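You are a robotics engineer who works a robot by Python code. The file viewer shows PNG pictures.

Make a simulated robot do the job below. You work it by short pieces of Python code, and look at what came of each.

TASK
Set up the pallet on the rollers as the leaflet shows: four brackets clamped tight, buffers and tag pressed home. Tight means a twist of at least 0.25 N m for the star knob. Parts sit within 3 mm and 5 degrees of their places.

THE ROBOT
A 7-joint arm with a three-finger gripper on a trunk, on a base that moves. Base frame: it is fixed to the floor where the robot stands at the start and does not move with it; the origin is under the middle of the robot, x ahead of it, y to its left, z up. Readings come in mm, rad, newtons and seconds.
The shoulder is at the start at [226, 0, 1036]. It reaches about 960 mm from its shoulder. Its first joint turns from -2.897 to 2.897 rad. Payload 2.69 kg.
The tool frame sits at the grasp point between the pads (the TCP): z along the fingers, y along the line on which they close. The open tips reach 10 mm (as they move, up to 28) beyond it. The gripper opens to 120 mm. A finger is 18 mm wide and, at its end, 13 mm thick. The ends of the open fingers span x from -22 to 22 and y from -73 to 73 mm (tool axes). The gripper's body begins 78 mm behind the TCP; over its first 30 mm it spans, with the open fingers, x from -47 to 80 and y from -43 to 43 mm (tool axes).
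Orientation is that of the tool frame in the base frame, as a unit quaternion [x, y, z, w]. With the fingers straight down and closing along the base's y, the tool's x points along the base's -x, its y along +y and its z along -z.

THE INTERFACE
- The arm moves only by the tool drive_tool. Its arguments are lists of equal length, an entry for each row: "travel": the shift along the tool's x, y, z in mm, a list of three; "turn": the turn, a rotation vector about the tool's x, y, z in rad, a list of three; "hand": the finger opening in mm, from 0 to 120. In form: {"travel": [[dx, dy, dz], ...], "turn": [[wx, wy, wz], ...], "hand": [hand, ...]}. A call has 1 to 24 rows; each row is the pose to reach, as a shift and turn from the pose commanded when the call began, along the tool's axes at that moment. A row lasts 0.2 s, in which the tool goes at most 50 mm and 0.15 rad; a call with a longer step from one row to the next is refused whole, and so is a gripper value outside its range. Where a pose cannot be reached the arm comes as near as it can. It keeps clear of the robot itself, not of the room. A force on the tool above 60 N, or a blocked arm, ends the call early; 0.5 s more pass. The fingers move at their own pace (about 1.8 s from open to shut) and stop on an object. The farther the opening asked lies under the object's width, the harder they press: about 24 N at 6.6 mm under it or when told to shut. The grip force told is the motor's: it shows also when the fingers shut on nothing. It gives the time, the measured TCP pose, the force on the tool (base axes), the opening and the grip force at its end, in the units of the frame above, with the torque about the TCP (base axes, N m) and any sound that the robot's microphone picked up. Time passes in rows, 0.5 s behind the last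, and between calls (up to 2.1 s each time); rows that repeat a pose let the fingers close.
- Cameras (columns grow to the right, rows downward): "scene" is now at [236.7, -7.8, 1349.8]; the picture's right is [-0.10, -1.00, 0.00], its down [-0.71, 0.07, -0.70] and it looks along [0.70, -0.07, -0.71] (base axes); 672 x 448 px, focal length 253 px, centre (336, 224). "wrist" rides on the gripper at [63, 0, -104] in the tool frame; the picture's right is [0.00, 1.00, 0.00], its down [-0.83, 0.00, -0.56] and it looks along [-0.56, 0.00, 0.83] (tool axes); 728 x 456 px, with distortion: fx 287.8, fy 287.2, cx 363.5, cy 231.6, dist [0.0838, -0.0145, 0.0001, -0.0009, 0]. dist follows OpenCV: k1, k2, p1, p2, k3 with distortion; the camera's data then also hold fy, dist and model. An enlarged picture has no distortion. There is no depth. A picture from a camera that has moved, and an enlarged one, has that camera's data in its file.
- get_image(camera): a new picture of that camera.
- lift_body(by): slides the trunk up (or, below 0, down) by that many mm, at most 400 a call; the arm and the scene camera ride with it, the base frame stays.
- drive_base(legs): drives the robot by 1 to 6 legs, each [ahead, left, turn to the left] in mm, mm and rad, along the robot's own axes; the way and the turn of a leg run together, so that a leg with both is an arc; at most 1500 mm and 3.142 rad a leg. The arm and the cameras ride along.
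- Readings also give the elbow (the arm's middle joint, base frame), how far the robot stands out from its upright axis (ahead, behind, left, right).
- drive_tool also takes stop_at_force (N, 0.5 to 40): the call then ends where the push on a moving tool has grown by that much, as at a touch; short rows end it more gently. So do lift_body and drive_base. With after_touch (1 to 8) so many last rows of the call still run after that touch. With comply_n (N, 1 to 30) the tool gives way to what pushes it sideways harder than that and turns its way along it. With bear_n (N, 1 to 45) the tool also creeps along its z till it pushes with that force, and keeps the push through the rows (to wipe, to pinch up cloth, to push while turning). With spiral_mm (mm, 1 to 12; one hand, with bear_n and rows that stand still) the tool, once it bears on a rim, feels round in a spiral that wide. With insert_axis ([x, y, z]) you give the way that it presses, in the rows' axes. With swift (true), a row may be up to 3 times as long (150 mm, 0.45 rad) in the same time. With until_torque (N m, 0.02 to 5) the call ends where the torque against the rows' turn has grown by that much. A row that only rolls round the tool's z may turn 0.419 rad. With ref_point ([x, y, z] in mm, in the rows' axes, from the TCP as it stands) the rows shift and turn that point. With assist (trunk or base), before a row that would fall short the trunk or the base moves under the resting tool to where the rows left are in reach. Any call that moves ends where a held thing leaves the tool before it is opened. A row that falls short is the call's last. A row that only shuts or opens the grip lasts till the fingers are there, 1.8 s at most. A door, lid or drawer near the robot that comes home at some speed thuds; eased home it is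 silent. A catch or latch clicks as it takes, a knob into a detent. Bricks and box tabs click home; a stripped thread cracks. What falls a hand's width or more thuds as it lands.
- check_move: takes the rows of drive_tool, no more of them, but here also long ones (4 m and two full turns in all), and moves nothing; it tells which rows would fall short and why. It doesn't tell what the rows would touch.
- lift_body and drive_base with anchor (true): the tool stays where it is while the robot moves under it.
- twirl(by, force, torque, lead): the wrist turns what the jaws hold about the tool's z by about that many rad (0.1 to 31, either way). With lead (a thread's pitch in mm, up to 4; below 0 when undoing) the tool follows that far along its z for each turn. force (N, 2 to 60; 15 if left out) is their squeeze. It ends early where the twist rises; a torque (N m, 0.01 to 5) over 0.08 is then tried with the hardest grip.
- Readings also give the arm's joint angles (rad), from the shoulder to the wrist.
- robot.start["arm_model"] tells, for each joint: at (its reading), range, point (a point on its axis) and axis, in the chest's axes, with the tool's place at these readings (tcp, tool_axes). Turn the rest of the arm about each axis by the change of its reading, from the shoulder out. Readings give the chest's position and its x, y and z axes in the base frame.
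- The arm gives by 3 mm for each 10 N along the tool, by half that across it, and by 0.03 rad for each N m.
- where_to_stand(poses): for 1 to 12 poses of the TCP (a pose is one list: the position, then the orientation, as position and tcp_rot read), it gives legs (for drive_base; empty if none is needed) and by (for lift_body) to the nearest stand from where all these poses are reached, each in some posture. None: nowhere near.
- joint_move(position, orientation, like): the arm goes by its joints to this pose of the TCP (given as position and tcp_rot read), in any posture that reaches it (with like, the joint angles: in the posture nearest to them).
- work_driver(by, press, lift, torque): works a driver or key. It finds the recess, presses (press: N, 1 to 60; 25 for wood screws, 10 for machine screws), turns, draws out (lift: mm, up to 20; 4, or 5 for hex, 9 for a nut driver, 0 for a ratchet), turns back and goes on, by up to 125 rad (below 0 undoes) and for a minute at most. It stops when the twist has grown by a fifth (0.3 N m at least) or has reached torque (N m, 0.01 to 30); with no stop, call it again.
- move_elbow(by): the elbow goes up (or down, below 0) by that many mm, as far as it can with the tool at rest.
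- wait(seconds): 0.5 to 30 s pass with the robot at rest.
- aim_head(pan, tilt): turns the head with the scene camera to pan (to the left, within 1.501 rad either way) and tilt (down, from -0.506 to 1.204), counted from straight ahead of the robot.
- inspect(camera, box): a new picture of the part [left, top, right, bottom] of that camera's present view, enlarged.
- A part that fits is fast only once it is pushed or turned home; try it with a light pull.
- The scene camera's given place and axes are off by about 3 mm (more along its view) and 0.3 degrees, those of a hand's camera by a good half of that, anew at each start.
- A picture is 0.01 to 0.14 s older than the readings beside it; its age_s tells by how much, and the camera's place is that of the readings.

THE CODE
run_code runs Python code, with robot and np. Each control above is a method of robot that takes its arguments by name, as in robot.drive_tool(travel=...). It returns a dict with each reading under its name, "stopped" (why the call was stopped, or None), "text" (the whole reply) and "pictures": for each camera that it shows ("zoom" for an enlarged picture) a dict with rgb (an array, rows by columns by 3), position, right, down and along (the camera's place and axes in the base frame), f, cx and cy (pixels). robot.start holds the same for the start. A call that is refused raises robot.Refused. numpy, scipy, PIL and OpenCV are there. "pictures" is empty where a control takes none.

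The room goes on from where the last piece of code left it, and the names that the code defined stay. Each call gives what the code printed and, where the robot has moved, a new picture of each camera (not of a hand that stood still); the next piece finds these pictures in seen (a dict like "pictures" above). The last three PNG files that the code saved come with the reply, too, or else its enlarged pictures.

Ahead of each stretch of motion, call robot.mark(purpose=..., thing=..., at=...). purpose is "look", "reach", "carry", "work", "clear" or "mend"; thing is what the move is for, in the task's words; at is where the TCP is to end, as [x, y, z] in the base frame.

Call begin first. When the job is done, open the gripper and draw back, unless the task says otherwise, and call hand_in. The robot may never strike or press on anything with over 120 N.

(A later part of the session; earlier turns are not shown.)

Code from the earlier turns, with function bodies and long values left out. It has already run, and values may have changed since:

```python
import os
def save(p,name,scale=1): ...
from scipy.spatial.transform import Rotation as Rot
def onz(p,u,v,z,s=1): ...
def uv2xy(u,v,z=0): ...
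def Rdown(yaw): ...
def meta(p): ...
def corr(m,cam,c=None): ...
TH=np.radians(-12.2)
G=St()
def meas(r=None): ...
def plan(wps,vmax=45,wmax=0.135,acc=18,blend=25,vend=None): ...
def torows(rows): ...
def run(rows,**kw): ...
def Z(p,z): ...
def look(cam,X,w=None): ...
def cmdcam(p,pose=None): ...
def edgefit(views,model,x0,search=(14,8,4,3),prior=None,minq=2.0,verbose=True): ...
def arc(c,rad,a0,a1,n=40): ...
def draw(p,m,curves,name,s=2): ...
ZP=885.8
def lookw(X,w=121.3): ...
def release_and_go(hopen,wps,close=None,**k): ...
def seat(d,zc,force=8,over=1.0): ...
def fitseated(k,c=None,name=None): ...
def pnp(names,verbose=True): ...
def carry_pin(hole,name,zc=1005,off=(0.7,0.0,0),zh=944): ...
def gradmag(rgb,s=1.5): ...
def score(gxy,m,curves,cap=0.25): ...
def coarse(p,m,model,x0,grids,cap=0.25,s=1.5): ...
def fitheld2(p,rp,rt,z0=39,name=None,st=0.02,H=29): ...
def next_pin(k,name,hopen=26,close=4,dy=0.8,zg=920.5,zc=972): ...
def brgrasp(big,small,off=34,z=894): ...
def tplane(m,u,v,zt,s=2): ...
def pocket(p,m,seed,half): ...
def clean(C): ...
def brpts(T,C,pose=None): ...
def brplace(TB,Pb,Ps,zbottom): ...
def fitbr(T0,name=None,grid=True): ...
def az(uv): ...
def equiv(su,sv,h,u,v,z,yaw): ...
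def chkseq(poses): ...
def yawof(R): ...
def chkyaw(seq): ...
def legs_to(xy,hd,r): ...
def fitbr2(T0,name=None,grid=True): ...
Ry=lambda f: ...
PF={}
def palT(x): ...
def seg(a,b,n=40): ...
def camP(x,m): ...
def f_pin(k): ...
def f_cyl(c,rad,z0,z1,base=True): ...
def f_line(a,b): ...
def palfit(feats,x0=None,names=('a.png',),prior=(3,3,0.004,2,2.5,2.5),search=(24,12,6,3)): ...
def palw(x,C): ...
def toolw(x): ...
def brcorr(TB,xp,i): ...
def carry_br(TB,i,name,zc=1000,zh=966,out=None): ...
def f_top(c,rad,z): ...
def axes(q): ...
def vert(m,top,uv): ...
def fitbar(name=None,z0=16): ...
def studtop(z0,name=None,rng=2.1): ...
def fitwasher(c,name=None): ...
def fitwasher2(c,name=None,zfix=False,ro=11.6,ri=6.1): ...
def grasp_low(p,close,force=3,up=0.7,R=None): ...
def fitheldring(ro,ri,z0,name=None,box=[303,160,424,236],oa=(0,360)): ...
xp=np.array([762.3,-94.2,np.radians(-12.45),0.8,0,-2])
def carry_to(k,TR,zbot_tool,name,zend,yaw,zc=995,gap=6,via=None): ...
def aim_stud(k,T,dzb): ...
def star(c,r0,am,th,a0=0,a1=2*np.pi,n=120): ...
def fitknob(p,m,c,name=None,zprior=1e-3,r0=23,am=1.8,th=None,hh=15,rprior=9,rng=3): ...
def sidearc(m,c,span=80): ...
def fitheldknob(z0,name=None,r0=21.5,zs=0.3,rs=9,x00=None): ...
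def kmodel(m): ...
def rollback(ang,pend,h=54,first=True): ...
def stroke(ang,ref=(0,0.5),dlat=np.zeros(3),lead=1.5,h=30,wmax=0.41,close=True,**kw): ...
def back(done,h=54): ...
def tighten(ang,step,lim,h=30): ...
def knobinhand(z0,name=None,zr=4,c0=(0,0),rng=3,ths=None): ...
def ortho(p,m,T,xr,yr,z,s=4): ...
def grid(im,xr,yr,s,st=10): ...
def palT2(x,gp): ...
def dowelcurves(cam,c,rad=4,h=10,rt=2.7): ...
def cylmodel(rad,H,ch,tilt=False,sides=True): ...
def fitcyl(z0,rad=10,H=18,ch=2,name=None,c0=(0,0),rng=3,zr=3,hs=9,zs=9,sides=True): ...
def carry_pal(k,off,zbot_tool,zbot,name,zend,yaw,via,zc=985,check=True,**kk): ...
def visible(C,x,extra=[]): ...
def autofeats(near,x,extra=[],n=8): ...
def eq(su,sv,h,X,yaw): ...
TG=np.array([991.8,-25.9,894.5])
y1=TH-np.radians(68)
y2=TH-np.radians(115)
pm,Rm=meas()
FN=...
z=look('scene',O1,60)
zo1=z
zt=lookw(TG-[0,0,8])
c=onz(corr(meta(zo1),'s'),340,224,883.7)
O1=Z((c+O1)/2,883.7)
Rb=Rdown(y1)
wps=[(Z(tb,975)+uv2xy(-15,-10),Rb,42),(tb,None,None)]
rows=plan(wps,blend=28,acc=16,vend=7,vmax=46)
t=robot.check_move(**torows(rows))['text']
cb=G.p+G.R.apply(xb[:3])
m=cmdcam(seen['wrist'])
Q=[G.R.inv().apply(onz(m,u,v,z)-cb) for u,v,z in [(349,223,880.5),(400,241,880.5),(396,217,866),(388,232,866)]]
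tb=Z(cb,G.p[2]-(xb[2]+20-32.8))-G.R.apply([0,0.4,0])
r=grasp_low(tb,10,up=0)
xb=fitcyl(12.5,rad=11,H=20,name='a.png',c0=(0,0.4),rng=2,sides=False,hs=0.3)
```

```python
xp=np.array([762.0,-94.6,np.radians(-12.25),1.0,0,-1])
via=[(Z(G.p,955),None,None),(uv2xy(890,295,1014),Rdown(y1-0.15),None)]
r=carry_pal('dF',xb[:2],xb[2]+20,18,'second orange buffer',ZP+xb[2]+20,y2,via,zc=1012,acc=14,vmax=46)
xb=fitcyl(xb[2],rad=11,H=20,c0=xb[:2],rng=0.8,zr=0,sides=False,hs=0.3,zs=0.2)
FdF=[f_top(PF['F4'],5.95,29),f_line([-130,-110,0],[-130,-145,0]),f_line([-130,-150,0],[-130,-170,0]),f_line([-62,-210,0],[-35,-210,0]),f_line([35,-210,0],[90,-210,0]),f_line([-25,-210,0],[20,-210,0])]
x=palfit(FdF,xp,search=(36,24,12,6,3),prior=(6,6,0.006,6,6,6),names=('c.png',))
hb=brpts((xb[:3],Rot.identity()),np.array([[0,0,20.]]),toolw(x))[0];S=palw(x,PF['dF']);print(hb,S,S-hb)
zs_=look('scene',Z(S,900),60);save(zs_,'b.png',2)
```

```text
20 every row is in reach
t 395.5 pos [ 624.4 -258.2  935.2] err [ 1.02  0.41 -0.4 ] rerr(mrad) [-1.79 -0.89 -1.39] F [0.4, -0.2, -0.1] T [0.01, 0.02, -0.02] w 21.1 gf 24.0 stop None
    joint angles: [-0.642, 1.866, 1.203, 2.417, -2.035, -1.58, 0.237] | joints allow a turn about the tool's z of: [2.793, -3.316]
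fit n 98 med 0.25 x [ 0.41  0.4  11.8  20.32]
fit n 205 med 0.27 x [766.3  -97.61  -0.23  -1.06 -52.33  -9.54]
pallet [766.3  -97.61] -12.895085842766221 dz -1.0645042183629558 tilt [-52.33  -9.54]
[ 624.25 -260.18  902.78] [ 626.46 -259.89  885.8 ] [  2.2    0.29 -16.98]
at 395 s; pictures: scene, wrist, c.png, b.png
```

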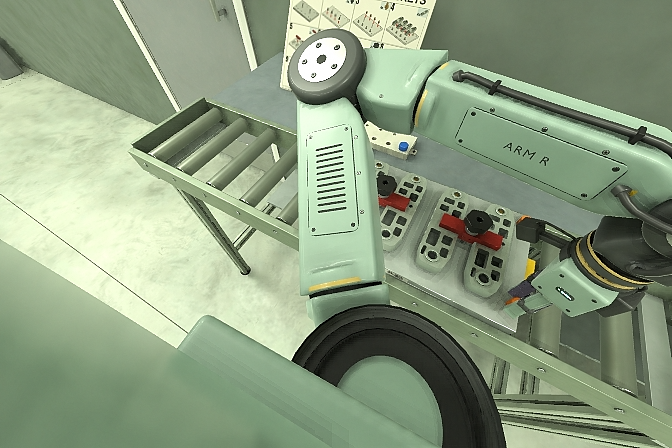

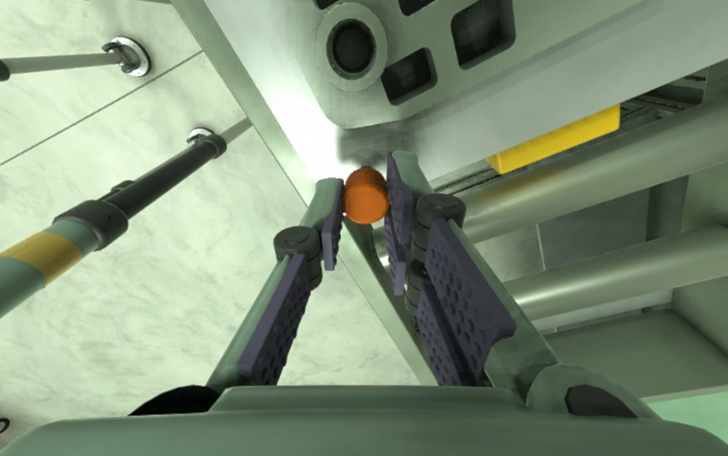

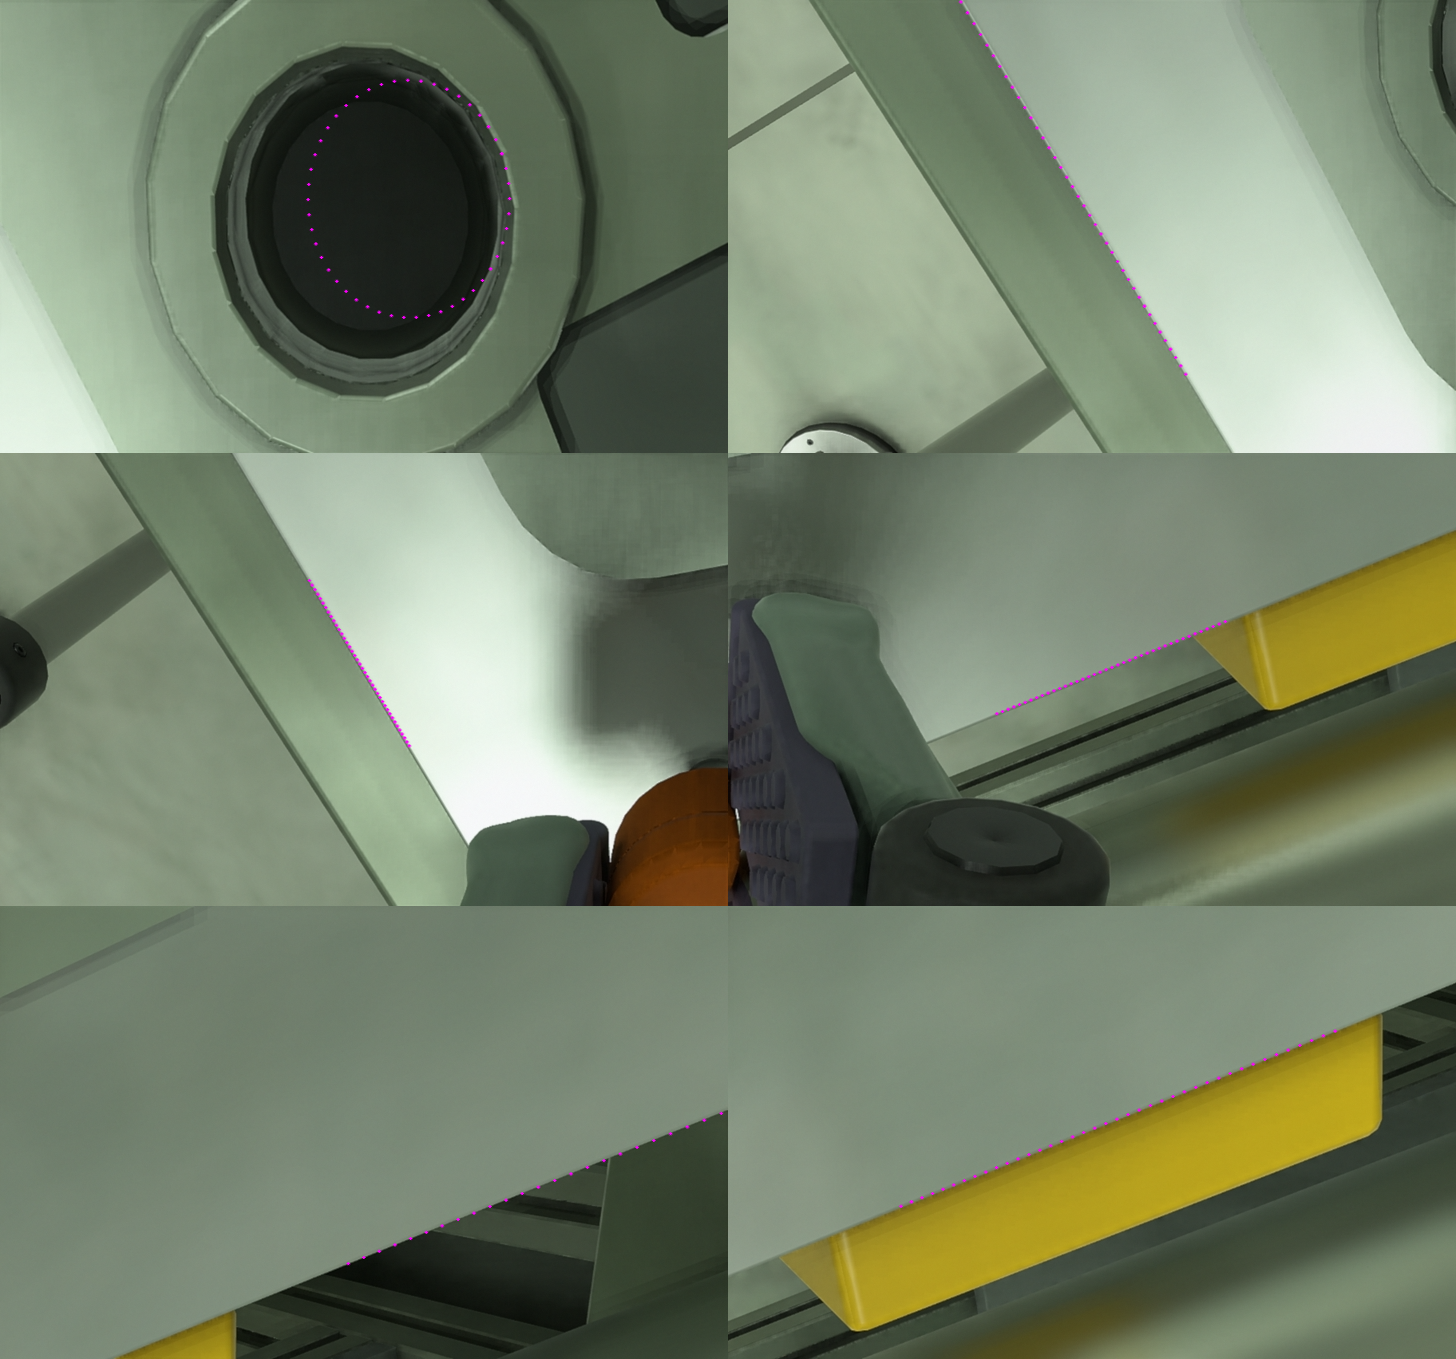

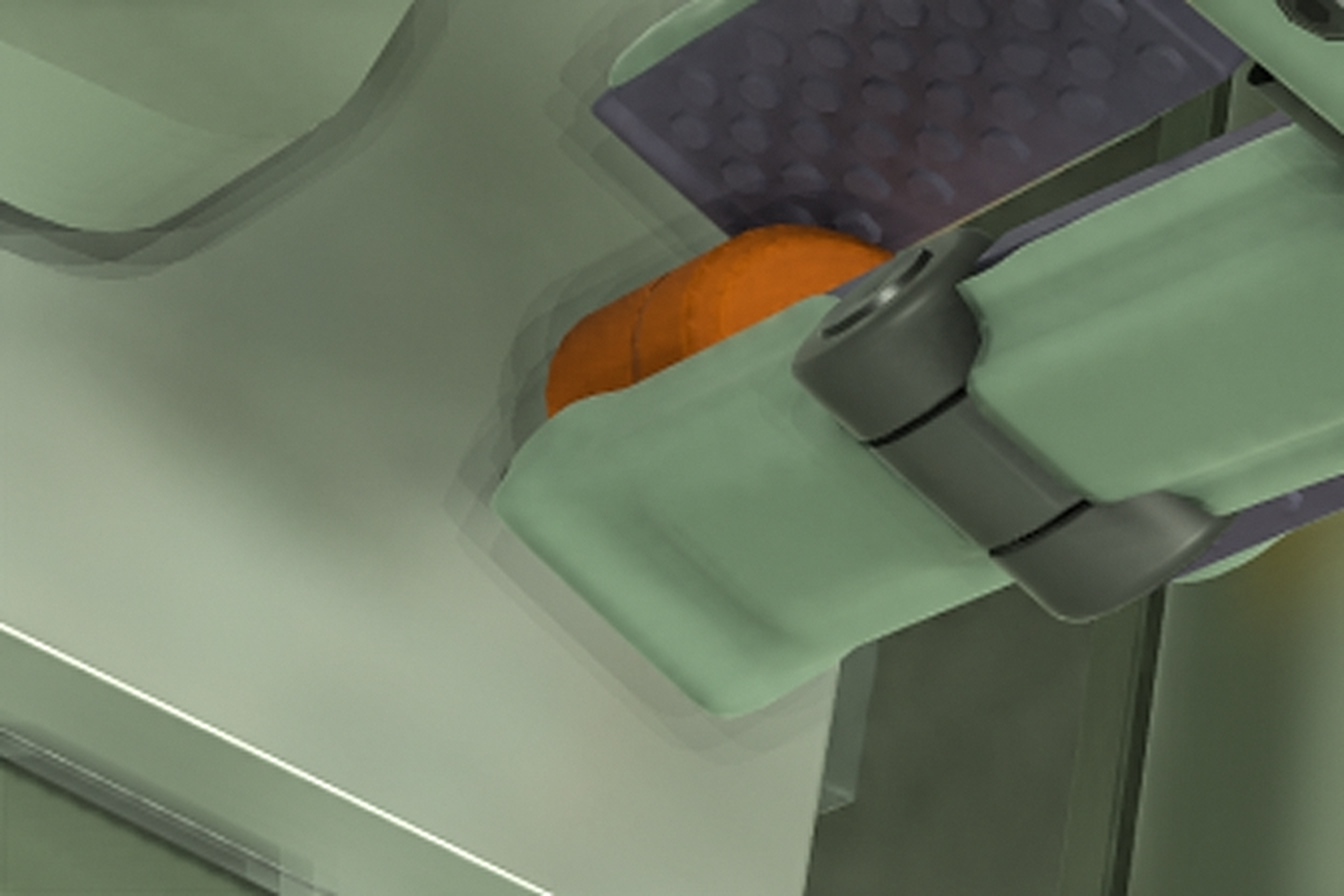

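```python
x=palfit(FdF[1:],xp,search=(24,12,6,3),prior=(6,6,0.003,1.5,1,1),names=('c.png',))
x=palfit(FdF,x,search=(12,8,5,3),prior=(6,6,0.006,4,4,4),names=('c.png',))
hb=brpts((xb[:3],Rot.identity()),np.array([[0,0,20.]]),toolw(x))[0];S=palw(x,PF['dF']);print(hb,S,S-hb)
p=lookw(palT(x)(PF['dF']));m=cmdcam(p);p['rgb']=np.clip(p['rgb']*1.5,0,255).astype('uint8')
draw(p,m,[palT(x)(arc(PF['dF'],4,0,6.28,24))],'a.png',2)
```

```text
fit n 188 med 0.27 x [761.51 -93.1   -0.21   1.01  -0.01  10.67]
pallet [761.51 -93.1 ] -11.96695851808241 dz 1.0054339029982515 tilt [-0.01 10.67]
fit n 239 med 0.4 x [762.03 -94.93  -0.21   1.89 -15.45   7.  ]
pallet [762.03 -94.93] -12.187772833971694 dz 1.8879836501189813 tilt [-15.45   7.  ]
[ 623.73 -259.01  905.69] [ 624.2  -258.93  885.8 ] [  0.48   0.08 -19.89]
at 395 s; pictures: c.png, a.png
```

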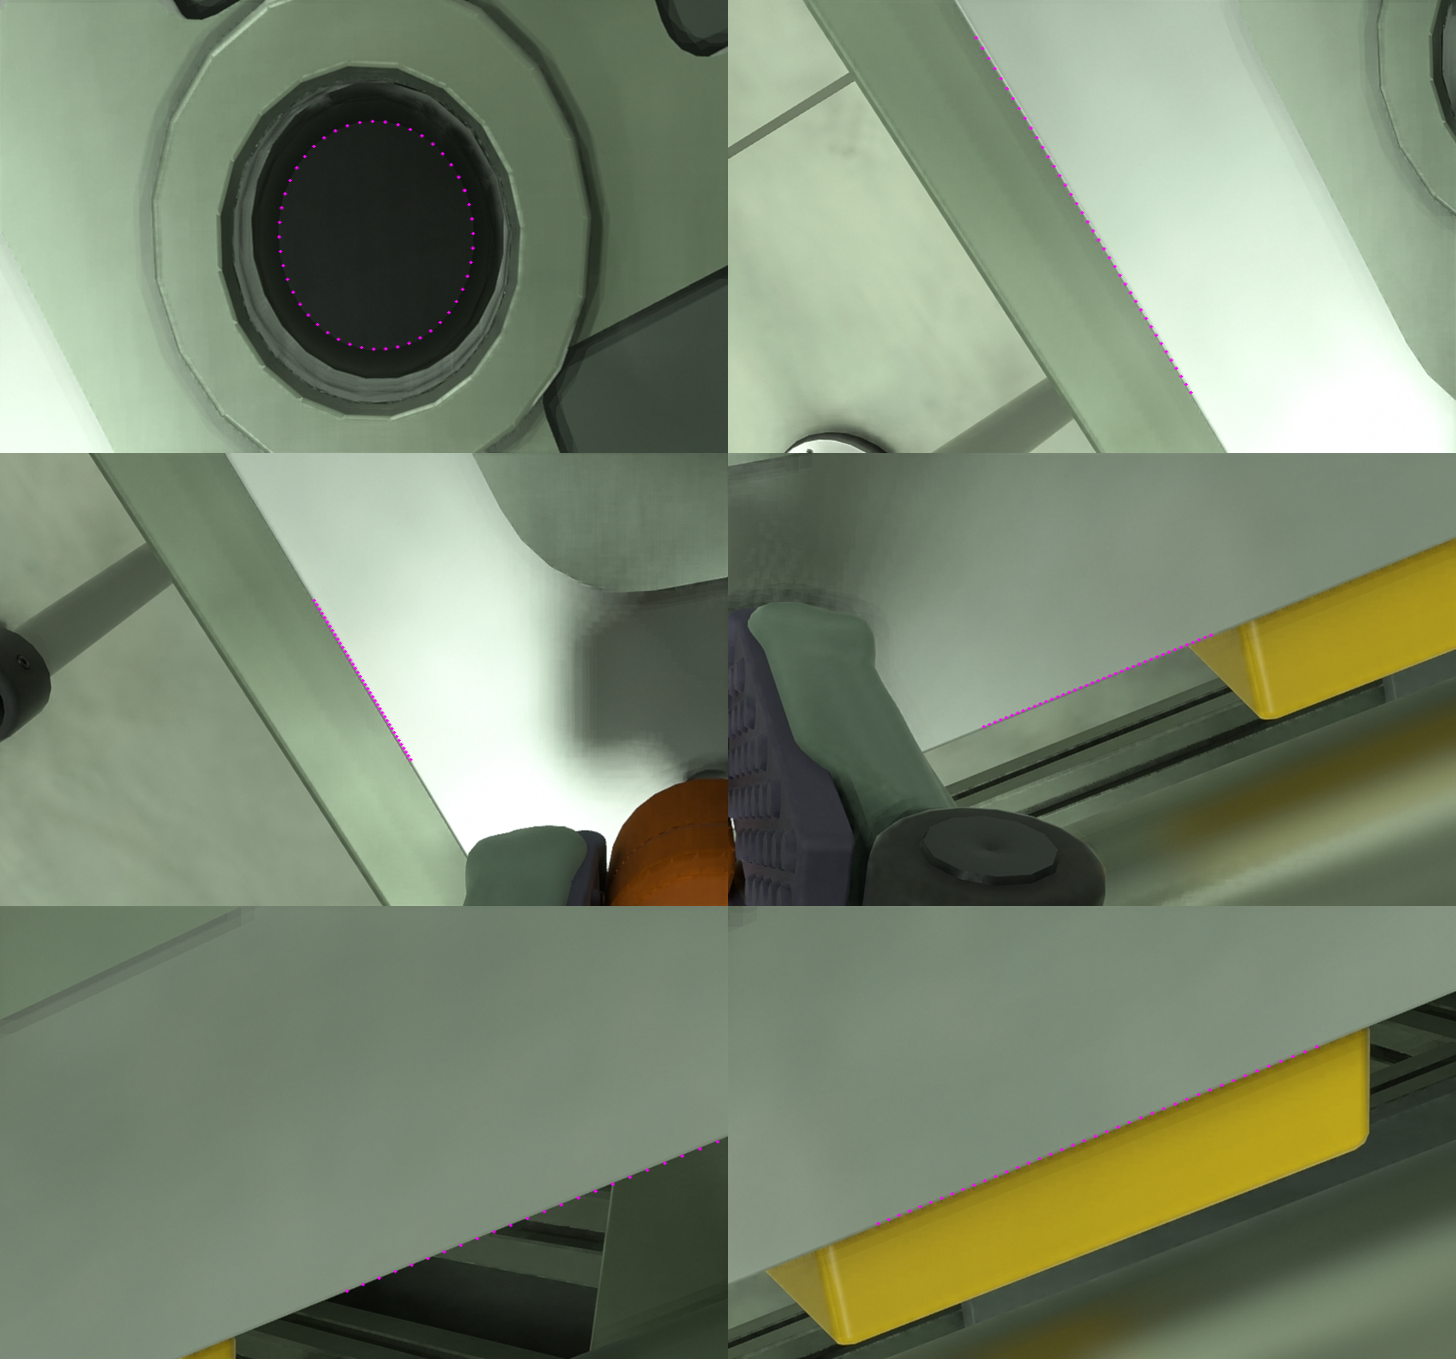

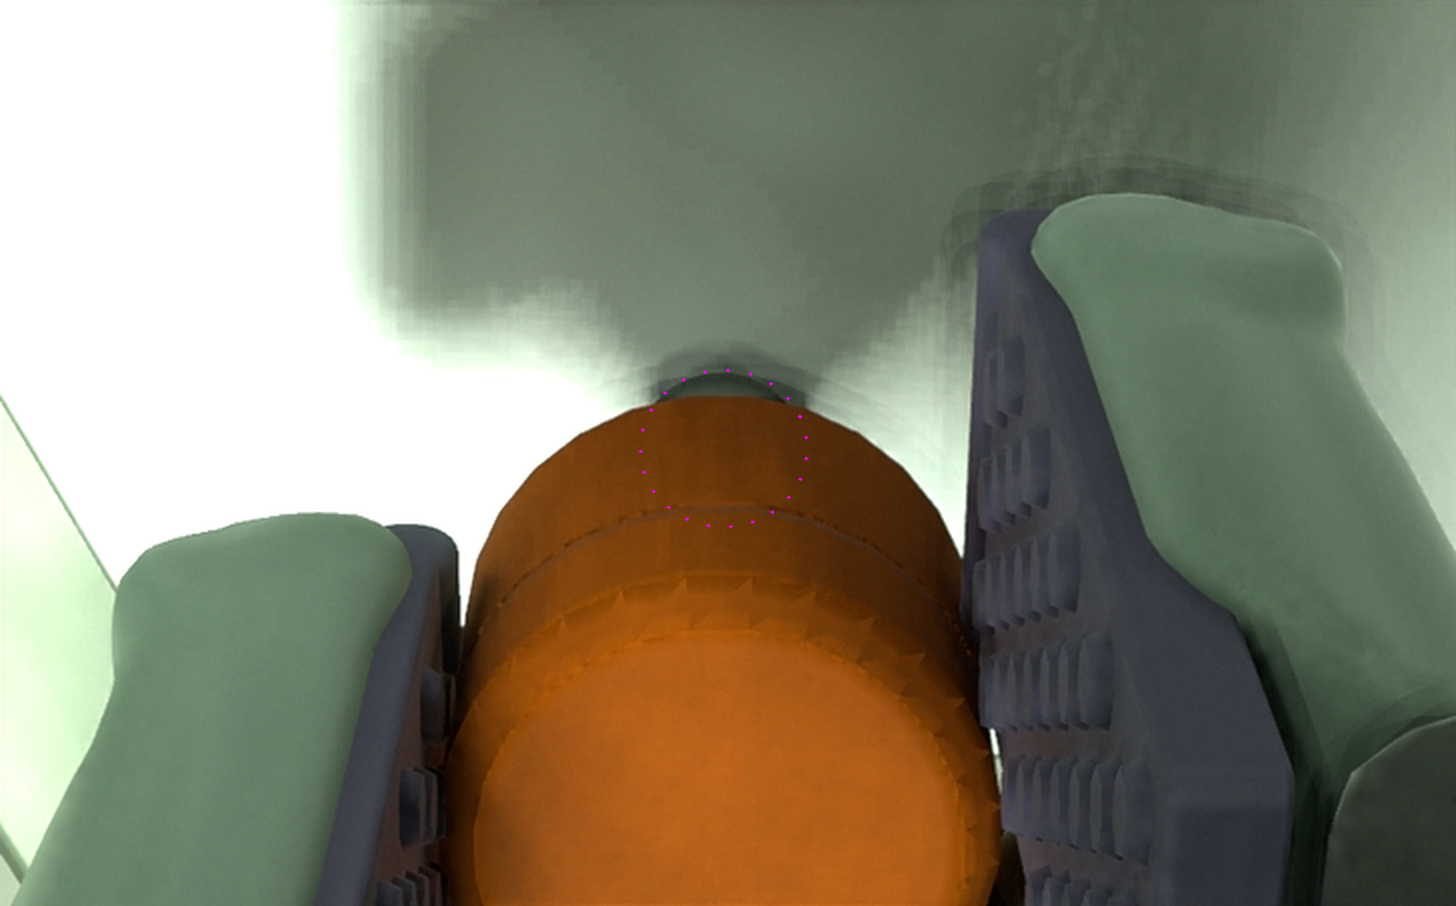

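```python
z0=G.p[2];dd=np.array([0.25,0.05,0])
robot.mark(purpose='work',thing='second orange buffer',at=list(G.p+dd-[0,0,19.2]))
rows=[(G.p+dd-[0,0,z],G.R,G.h) for z in (2,5,7.5,9.5,11.5,14,16.5,18.5,20,21.5,23,23)]
e0=meas()[0]-G.p
r=run(rows,stop_at_force=16)
if r['stopped']: G.p[2]=meas()[0][2]-e0[2]
print('went down',z0-G.p[2],meas()[0]-e0)
xb=fitcyl(xb[2],rad=11,H=20,c0=xb[:2],rng=0.8,zr=2,sides=False,hs=0.3)
x1=x.copy();x1[3]+=(meas()[0]-e0-G.p)[2]
x=palfit(FdF,x1,search=(14,8,5,3),prior=(6,6,0.006,4,4,4),names=('c.png',));os.remove('c.png')
hb=brpts((xb[:3],Rot.identity()),np.array([[0,0,20.]]),toolw(x))[0];S=palw(x,PF['dF']);print(hb,S,S-hb)
zs_=look('scene',Z(S,900),60);save(zs_,'b.png')
```

```text
t 398.0 pos [ 624.1 -258.6  916.6] err [ 0.47 -0.04  4.  ] rerr(mrad) [-2.68  0.9  -1.39] F [1.1, -0.3, 11.1] T [0.05, 0.06, -0.02] w 21.1 gf 24.0 stop None
    joint angles: [-0.637, 1.843, 1.255, 2.436, -1.984, -1.559, 0.23] | joints allow a turn about the tool's z of: [2.793, -3.316] | heard: snap
went down 23.0 [ 623.08 -259.01  917.  ]
fit n 100 med 0.27 x [ 0.53  0.4  11.61 20.19]
fit n 228 med 0.25 x [761.65 -94.97  -0.21   6.15 -11.25   6.83]
pallet [761.65 -94.97] -12.115729866220505 dz 6.153096949587796 tilt [-11.25   6.83]
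[ 624.05 -258.74  887.15] [ 624.03 -259.14  885.8 ] [-0.03 -0.41 -1.35]
at 398 s; pictures: scene, wrist, b.png
```

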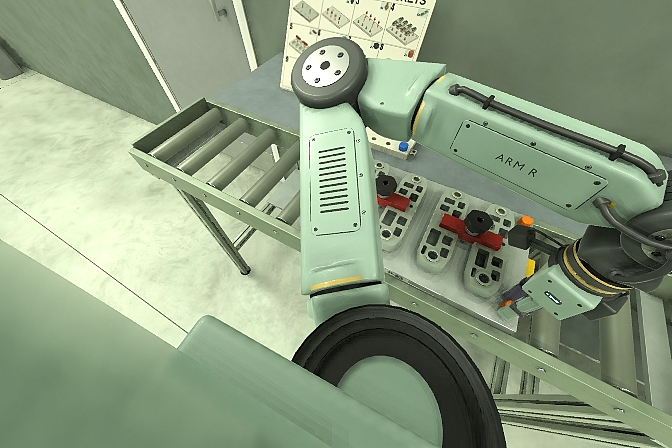

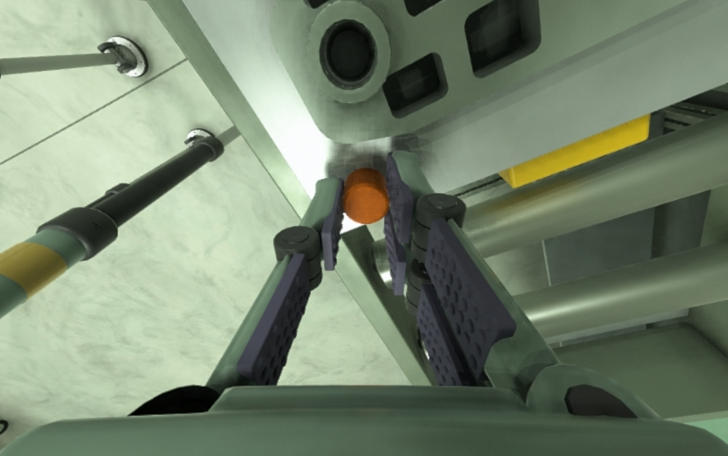

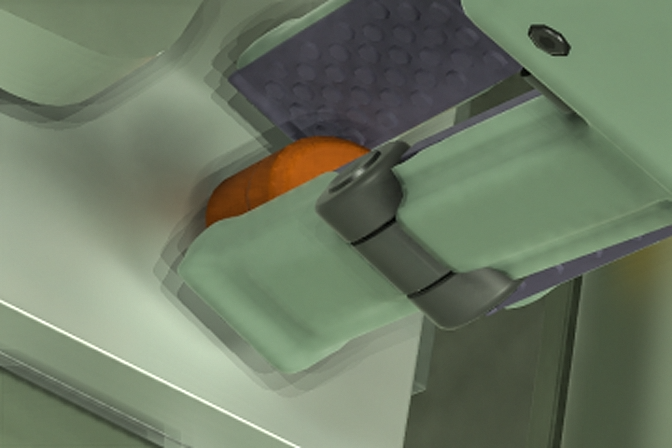

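```python
rows=[(G.p+[0,0,z],G.R,G.h) for z in (2.5,4.6,6.0,6.0)]
r=run(rows)
xb=fitcyl(xb[2],rad=11,H=20,c0=xb[:2],rng=0.8,zr=2,sides=False,hs=0.3)
# size of the tag from the stored view
mt=cmdcam(zt,(np.array([751.,1.2,1015.2+2.7]),Rdown(np.radians(-80.23))))
def wcyl(m,c,rad,H,ch):
    a0,a1=sidearc(m,c,75);d=np.array(m['position'])-c;a=np.arctan2(d[1],d[0]);b=np.arccos(rad/np.hypot(d[0],d[1]))
    L=[(arc(c-[0,0,H-0.3],rad,a0,a1,40),0),(arc(c-[0,0,ch*0.7],rad-ch*0.2,a1+0.5,a0+2*np.pi-0.5,40),0)]
    for s in (1,-1):
        e=c+rad*np.array([np.cos(a+s*b),np.sin(a+s*b),0]);L.append((seg(e-[0,0,ch],e-[0,0,H-1],10),0))
    return L
def model(y,iv): return wcyl(mt,np.array([y[0],y[1],881.5+y[3]]),y[2],y[3],1.2)
y0=coarse(zt,mt,model,[TG[0],TG[1],12,13],[np.arange(-4,4.1,0.5),np.arange(-4,4.1,0.5),[-1,0,1],[-2,-1,0,1]],cap=4,s=2)
y=edgefit([(zt['rgb'],mt)],model,y0,search=(8,5,3));draw(zt,mt,model(y,0),'a.png',1)
```

```text
t 398.9 pos [ 624.1 -258.6  916.6] err [ 0.47 -0.04 -2.  ] rerr(mrad) [-2.68  0.9  -1.39] F [0.4, -0.4, -6.5] T [0.03, 0.03, 0.02] w 21.1 gf 24.0 stop None
    joint angles: [-0.637, 1.843, 1.251, 2.438, -1.986, -1.56, 0.229] | joints allow a turn about the tool's z of: [2.793, -3.316]
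fit n 100 med 0.28 x [ 0.47  0.42 11.72 20.24]
fit n 99 med 0.26 x [990.77 -25.12  11.87  14.1 ]
at 399 s; pictures: scene, wrist, a.png
```

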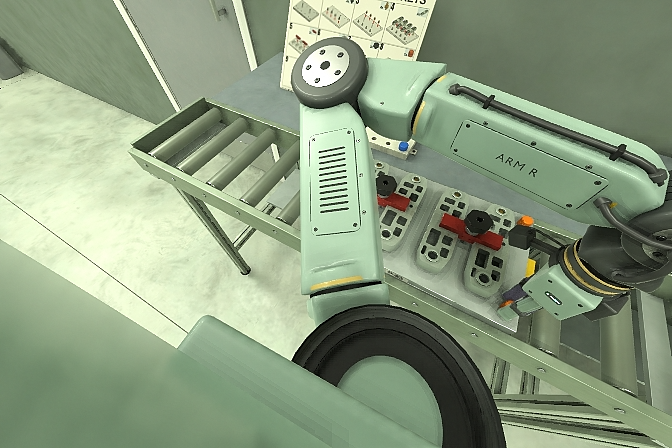

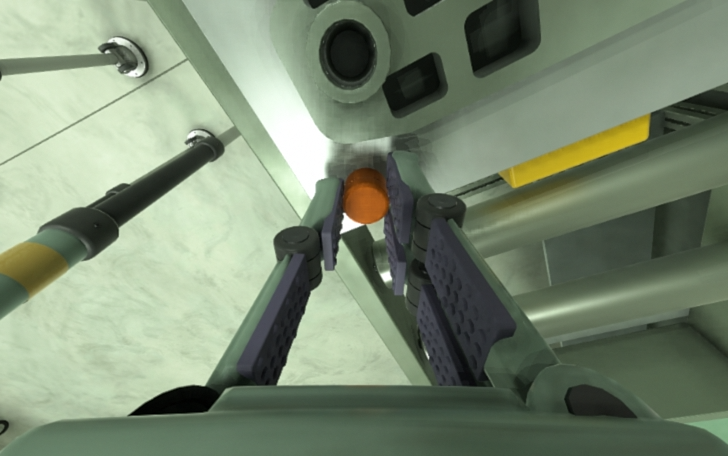

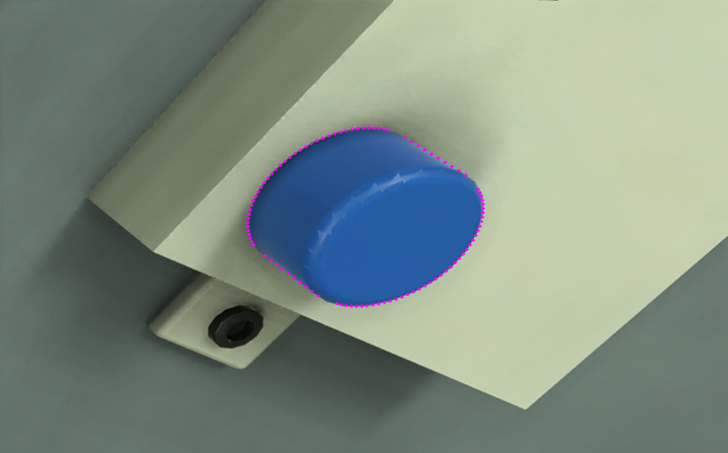

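```python
y3=TH-np.radians(70);Rt_=Rdown(y3);TG=np.array([991.0,-25.5,895.5]);tt=Z(TG,932)-Rt_.apply([0,0.45,0])
wps=[(Z(G.p,1008),None,None),(Z(tt,1005)+uv2xy(-25,-25),Rt_,44),(tt,None,None)]
rows=plan(wps,blend=30,acc=16,vend=7,vmax=46)
t=robot.check_move(**torows(rows))['text'];print(len(rows),t);assert t.startswith('every')
robot.mark(purpose='reach',thing='blue tag',at=list(Z(tt,912)))
r=release_and_go(37,wps,blend=30,acc=16,vend=7,vmax=46)
xt=fitcyl(37.5,rad=12,H=14,ch=1.2,name='a.png',rng=4,hs=0.5);ct=G.p+G.R.apply(xt[:3]);print(ct)
```

```text
15 every row is in reach
t 403.4 pos [991.1 -24.4 931.8] err [ 0.55  1.16 -0.2 ] rerr(mrad) [-1.7   4.13 -3.19] F [-0.1, 0.0, 0.5] T [-0.01, -0.02, 0.01] w 44.0 gf 0.1 stop None
    joint angles: [-0.93, 1.751, 1.431, 1.454, -1.74, -1.733, 0.738] | joints allow a turn about the tool's z of: [2.269, -3.84]
fit n 124 med 0.43 x [-0.38  1.9  38.32 14.27]
[992.48 -25.68 893.68]
at 403 s; pictures: scene, wrist, a.png
```

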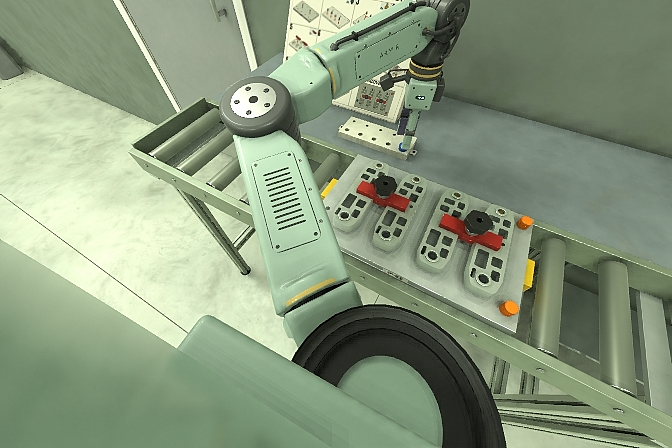

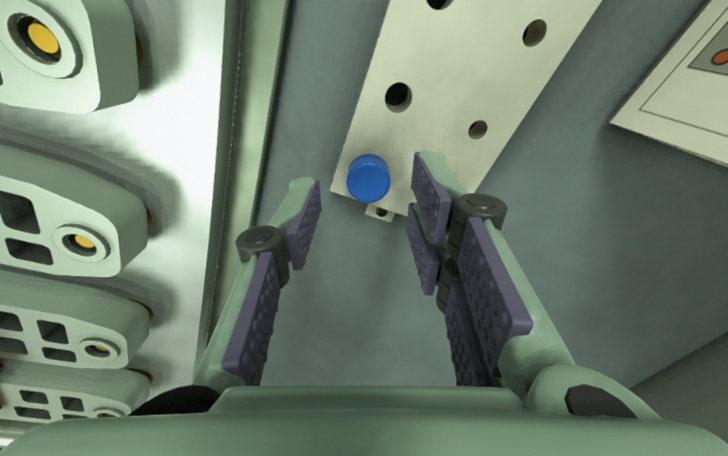

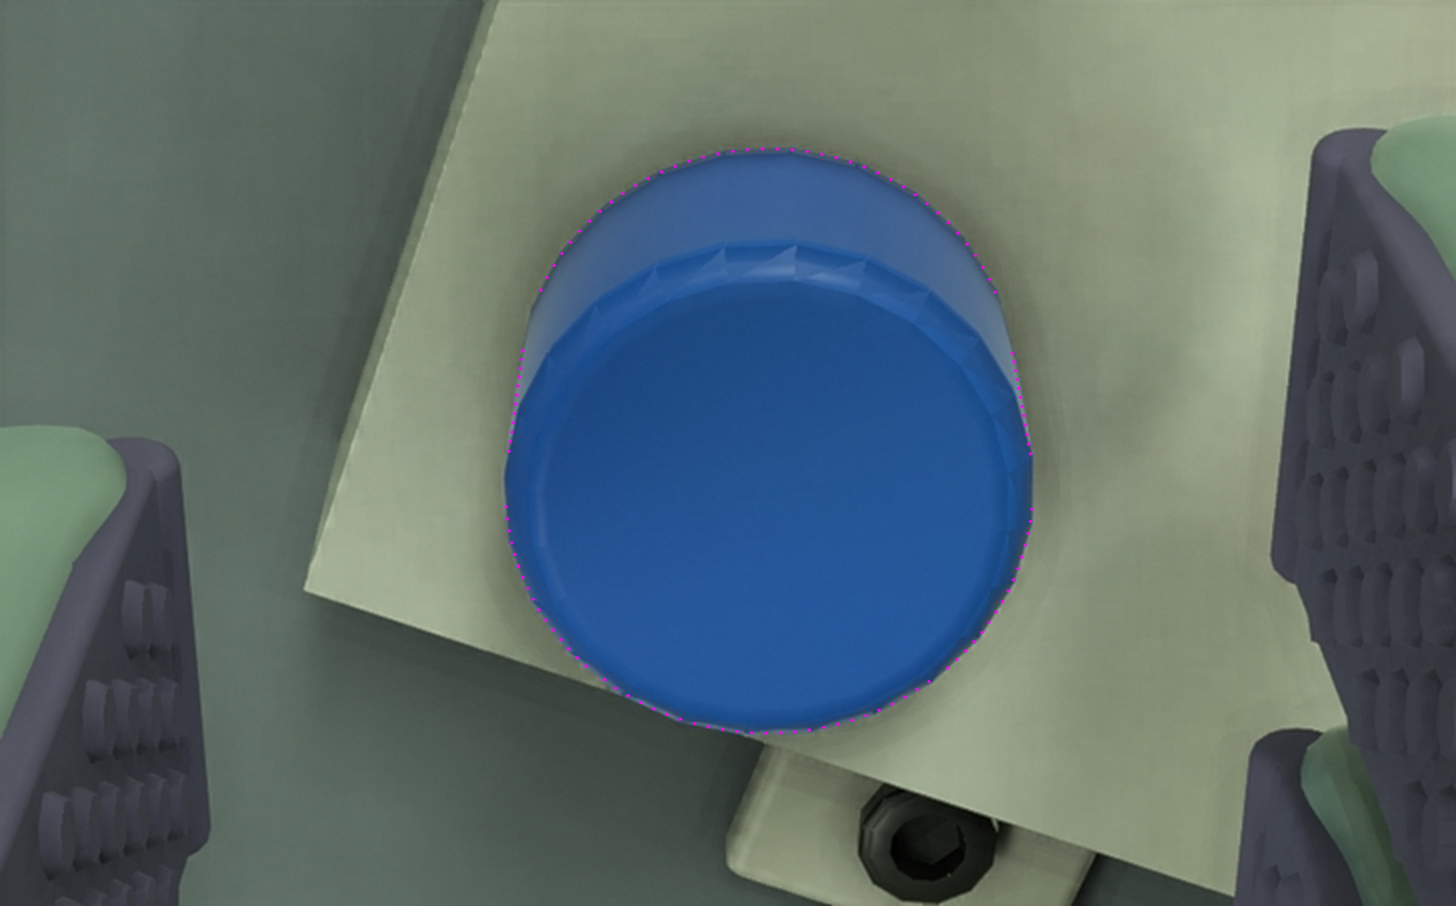

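```python
tt=Z(ct,G.p[2]-20.2)-G.R.apply([-0.3,0.55,0])
r=grasp_low(tt,12,up=0)
xt=fitcyl(17,rad=11.95,H=14,ch=1.2,name='a.png',c0=(0,0.5),rng=2,sides=False,hs=0.3)
```

```text
t 405.9 pos [993.5 -24.9 910.8] err [ 1.6   0.55 -1.  ] rerr(mrad) [-1.7   4.13 -3.19] F [0.1, -0.4, -0.4] T [0.0, -0.02, 0.0] w 23.1 gf 23.9 stop None
    mean force: [0.23, -0.23, 0.06] | joint angles: [-0.932, 1.719, 1.449, 1.464, -1.71, -1.71, 0.737] | joints allow a turn about the tool's z of: [2.269, -3.84]
fit n 94 med 0.62 x [ 0.24  0.37 16.47 13.76]
at 406 s; pictures: scene, wrist, a.png
```

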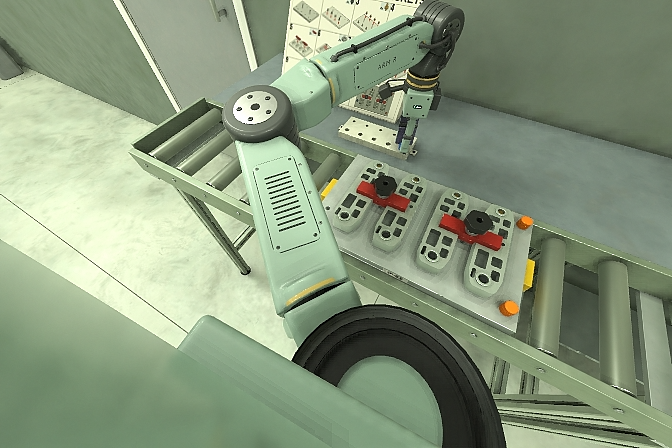

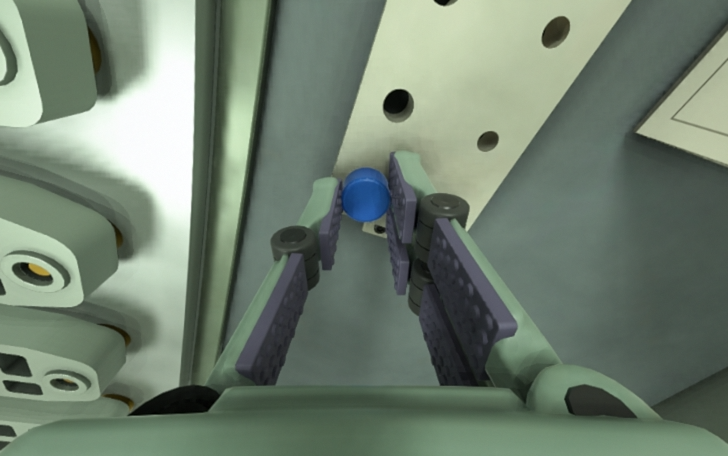

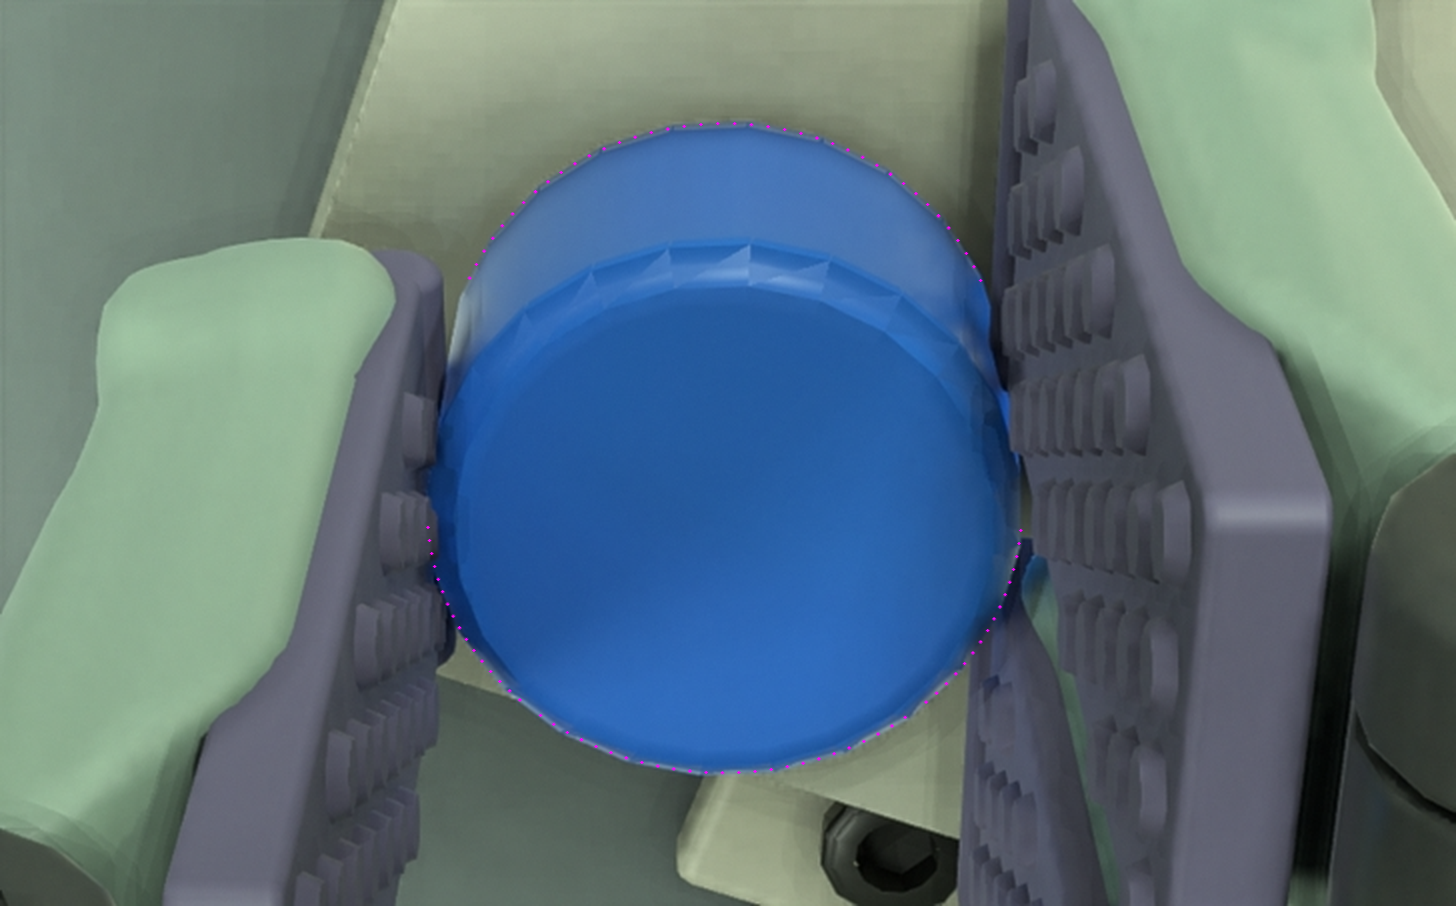

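```python
via=[(Z(G.p,988),None,None)]
r=carry_pal('tag',xt[:2],30.3,25,'blue tag',ZP+30.3,y3,via,zc=988,acc=11,blend=36,vmax=45)
xt=fitcyl(xt[2],rad=11.95,H=14,ch=1.2,name='a.png',c0=xt[:2],rng=1.2,zr=1,sides=False,hs=0.3,zs=0.5)
p=lookw(palT(xp)(PF['tag']));save(p,'b.png',2)
zs_=look('scene',Z(palw(xp,PF['tag']),905),60);save(zs_,'c.png')
```

```text
13 every row is in reach
t 409.1 pos [744.  102.3 939.5] err [ 0.99 -0.37 -1.6 ] rerr(mrad) [-1.51  1.31 -4.5 ] F [-0.3, 0.0, 0.3] T [-0.03, 0.0, -0.02] w 23.1 gf 24.0 stop None
    joint angles: [-1.74, 1.777, 1.248, 2.222, -1.936, -1.695, 0.75] | joints allow a turn about the tool's z of: [2.269, -1.047]
fit n 91 med 0.51 x [ 0.29  0.4  16.32 13.04]
at 409 s; pictures: scene, wrist, a.png, b.png, c.png
```

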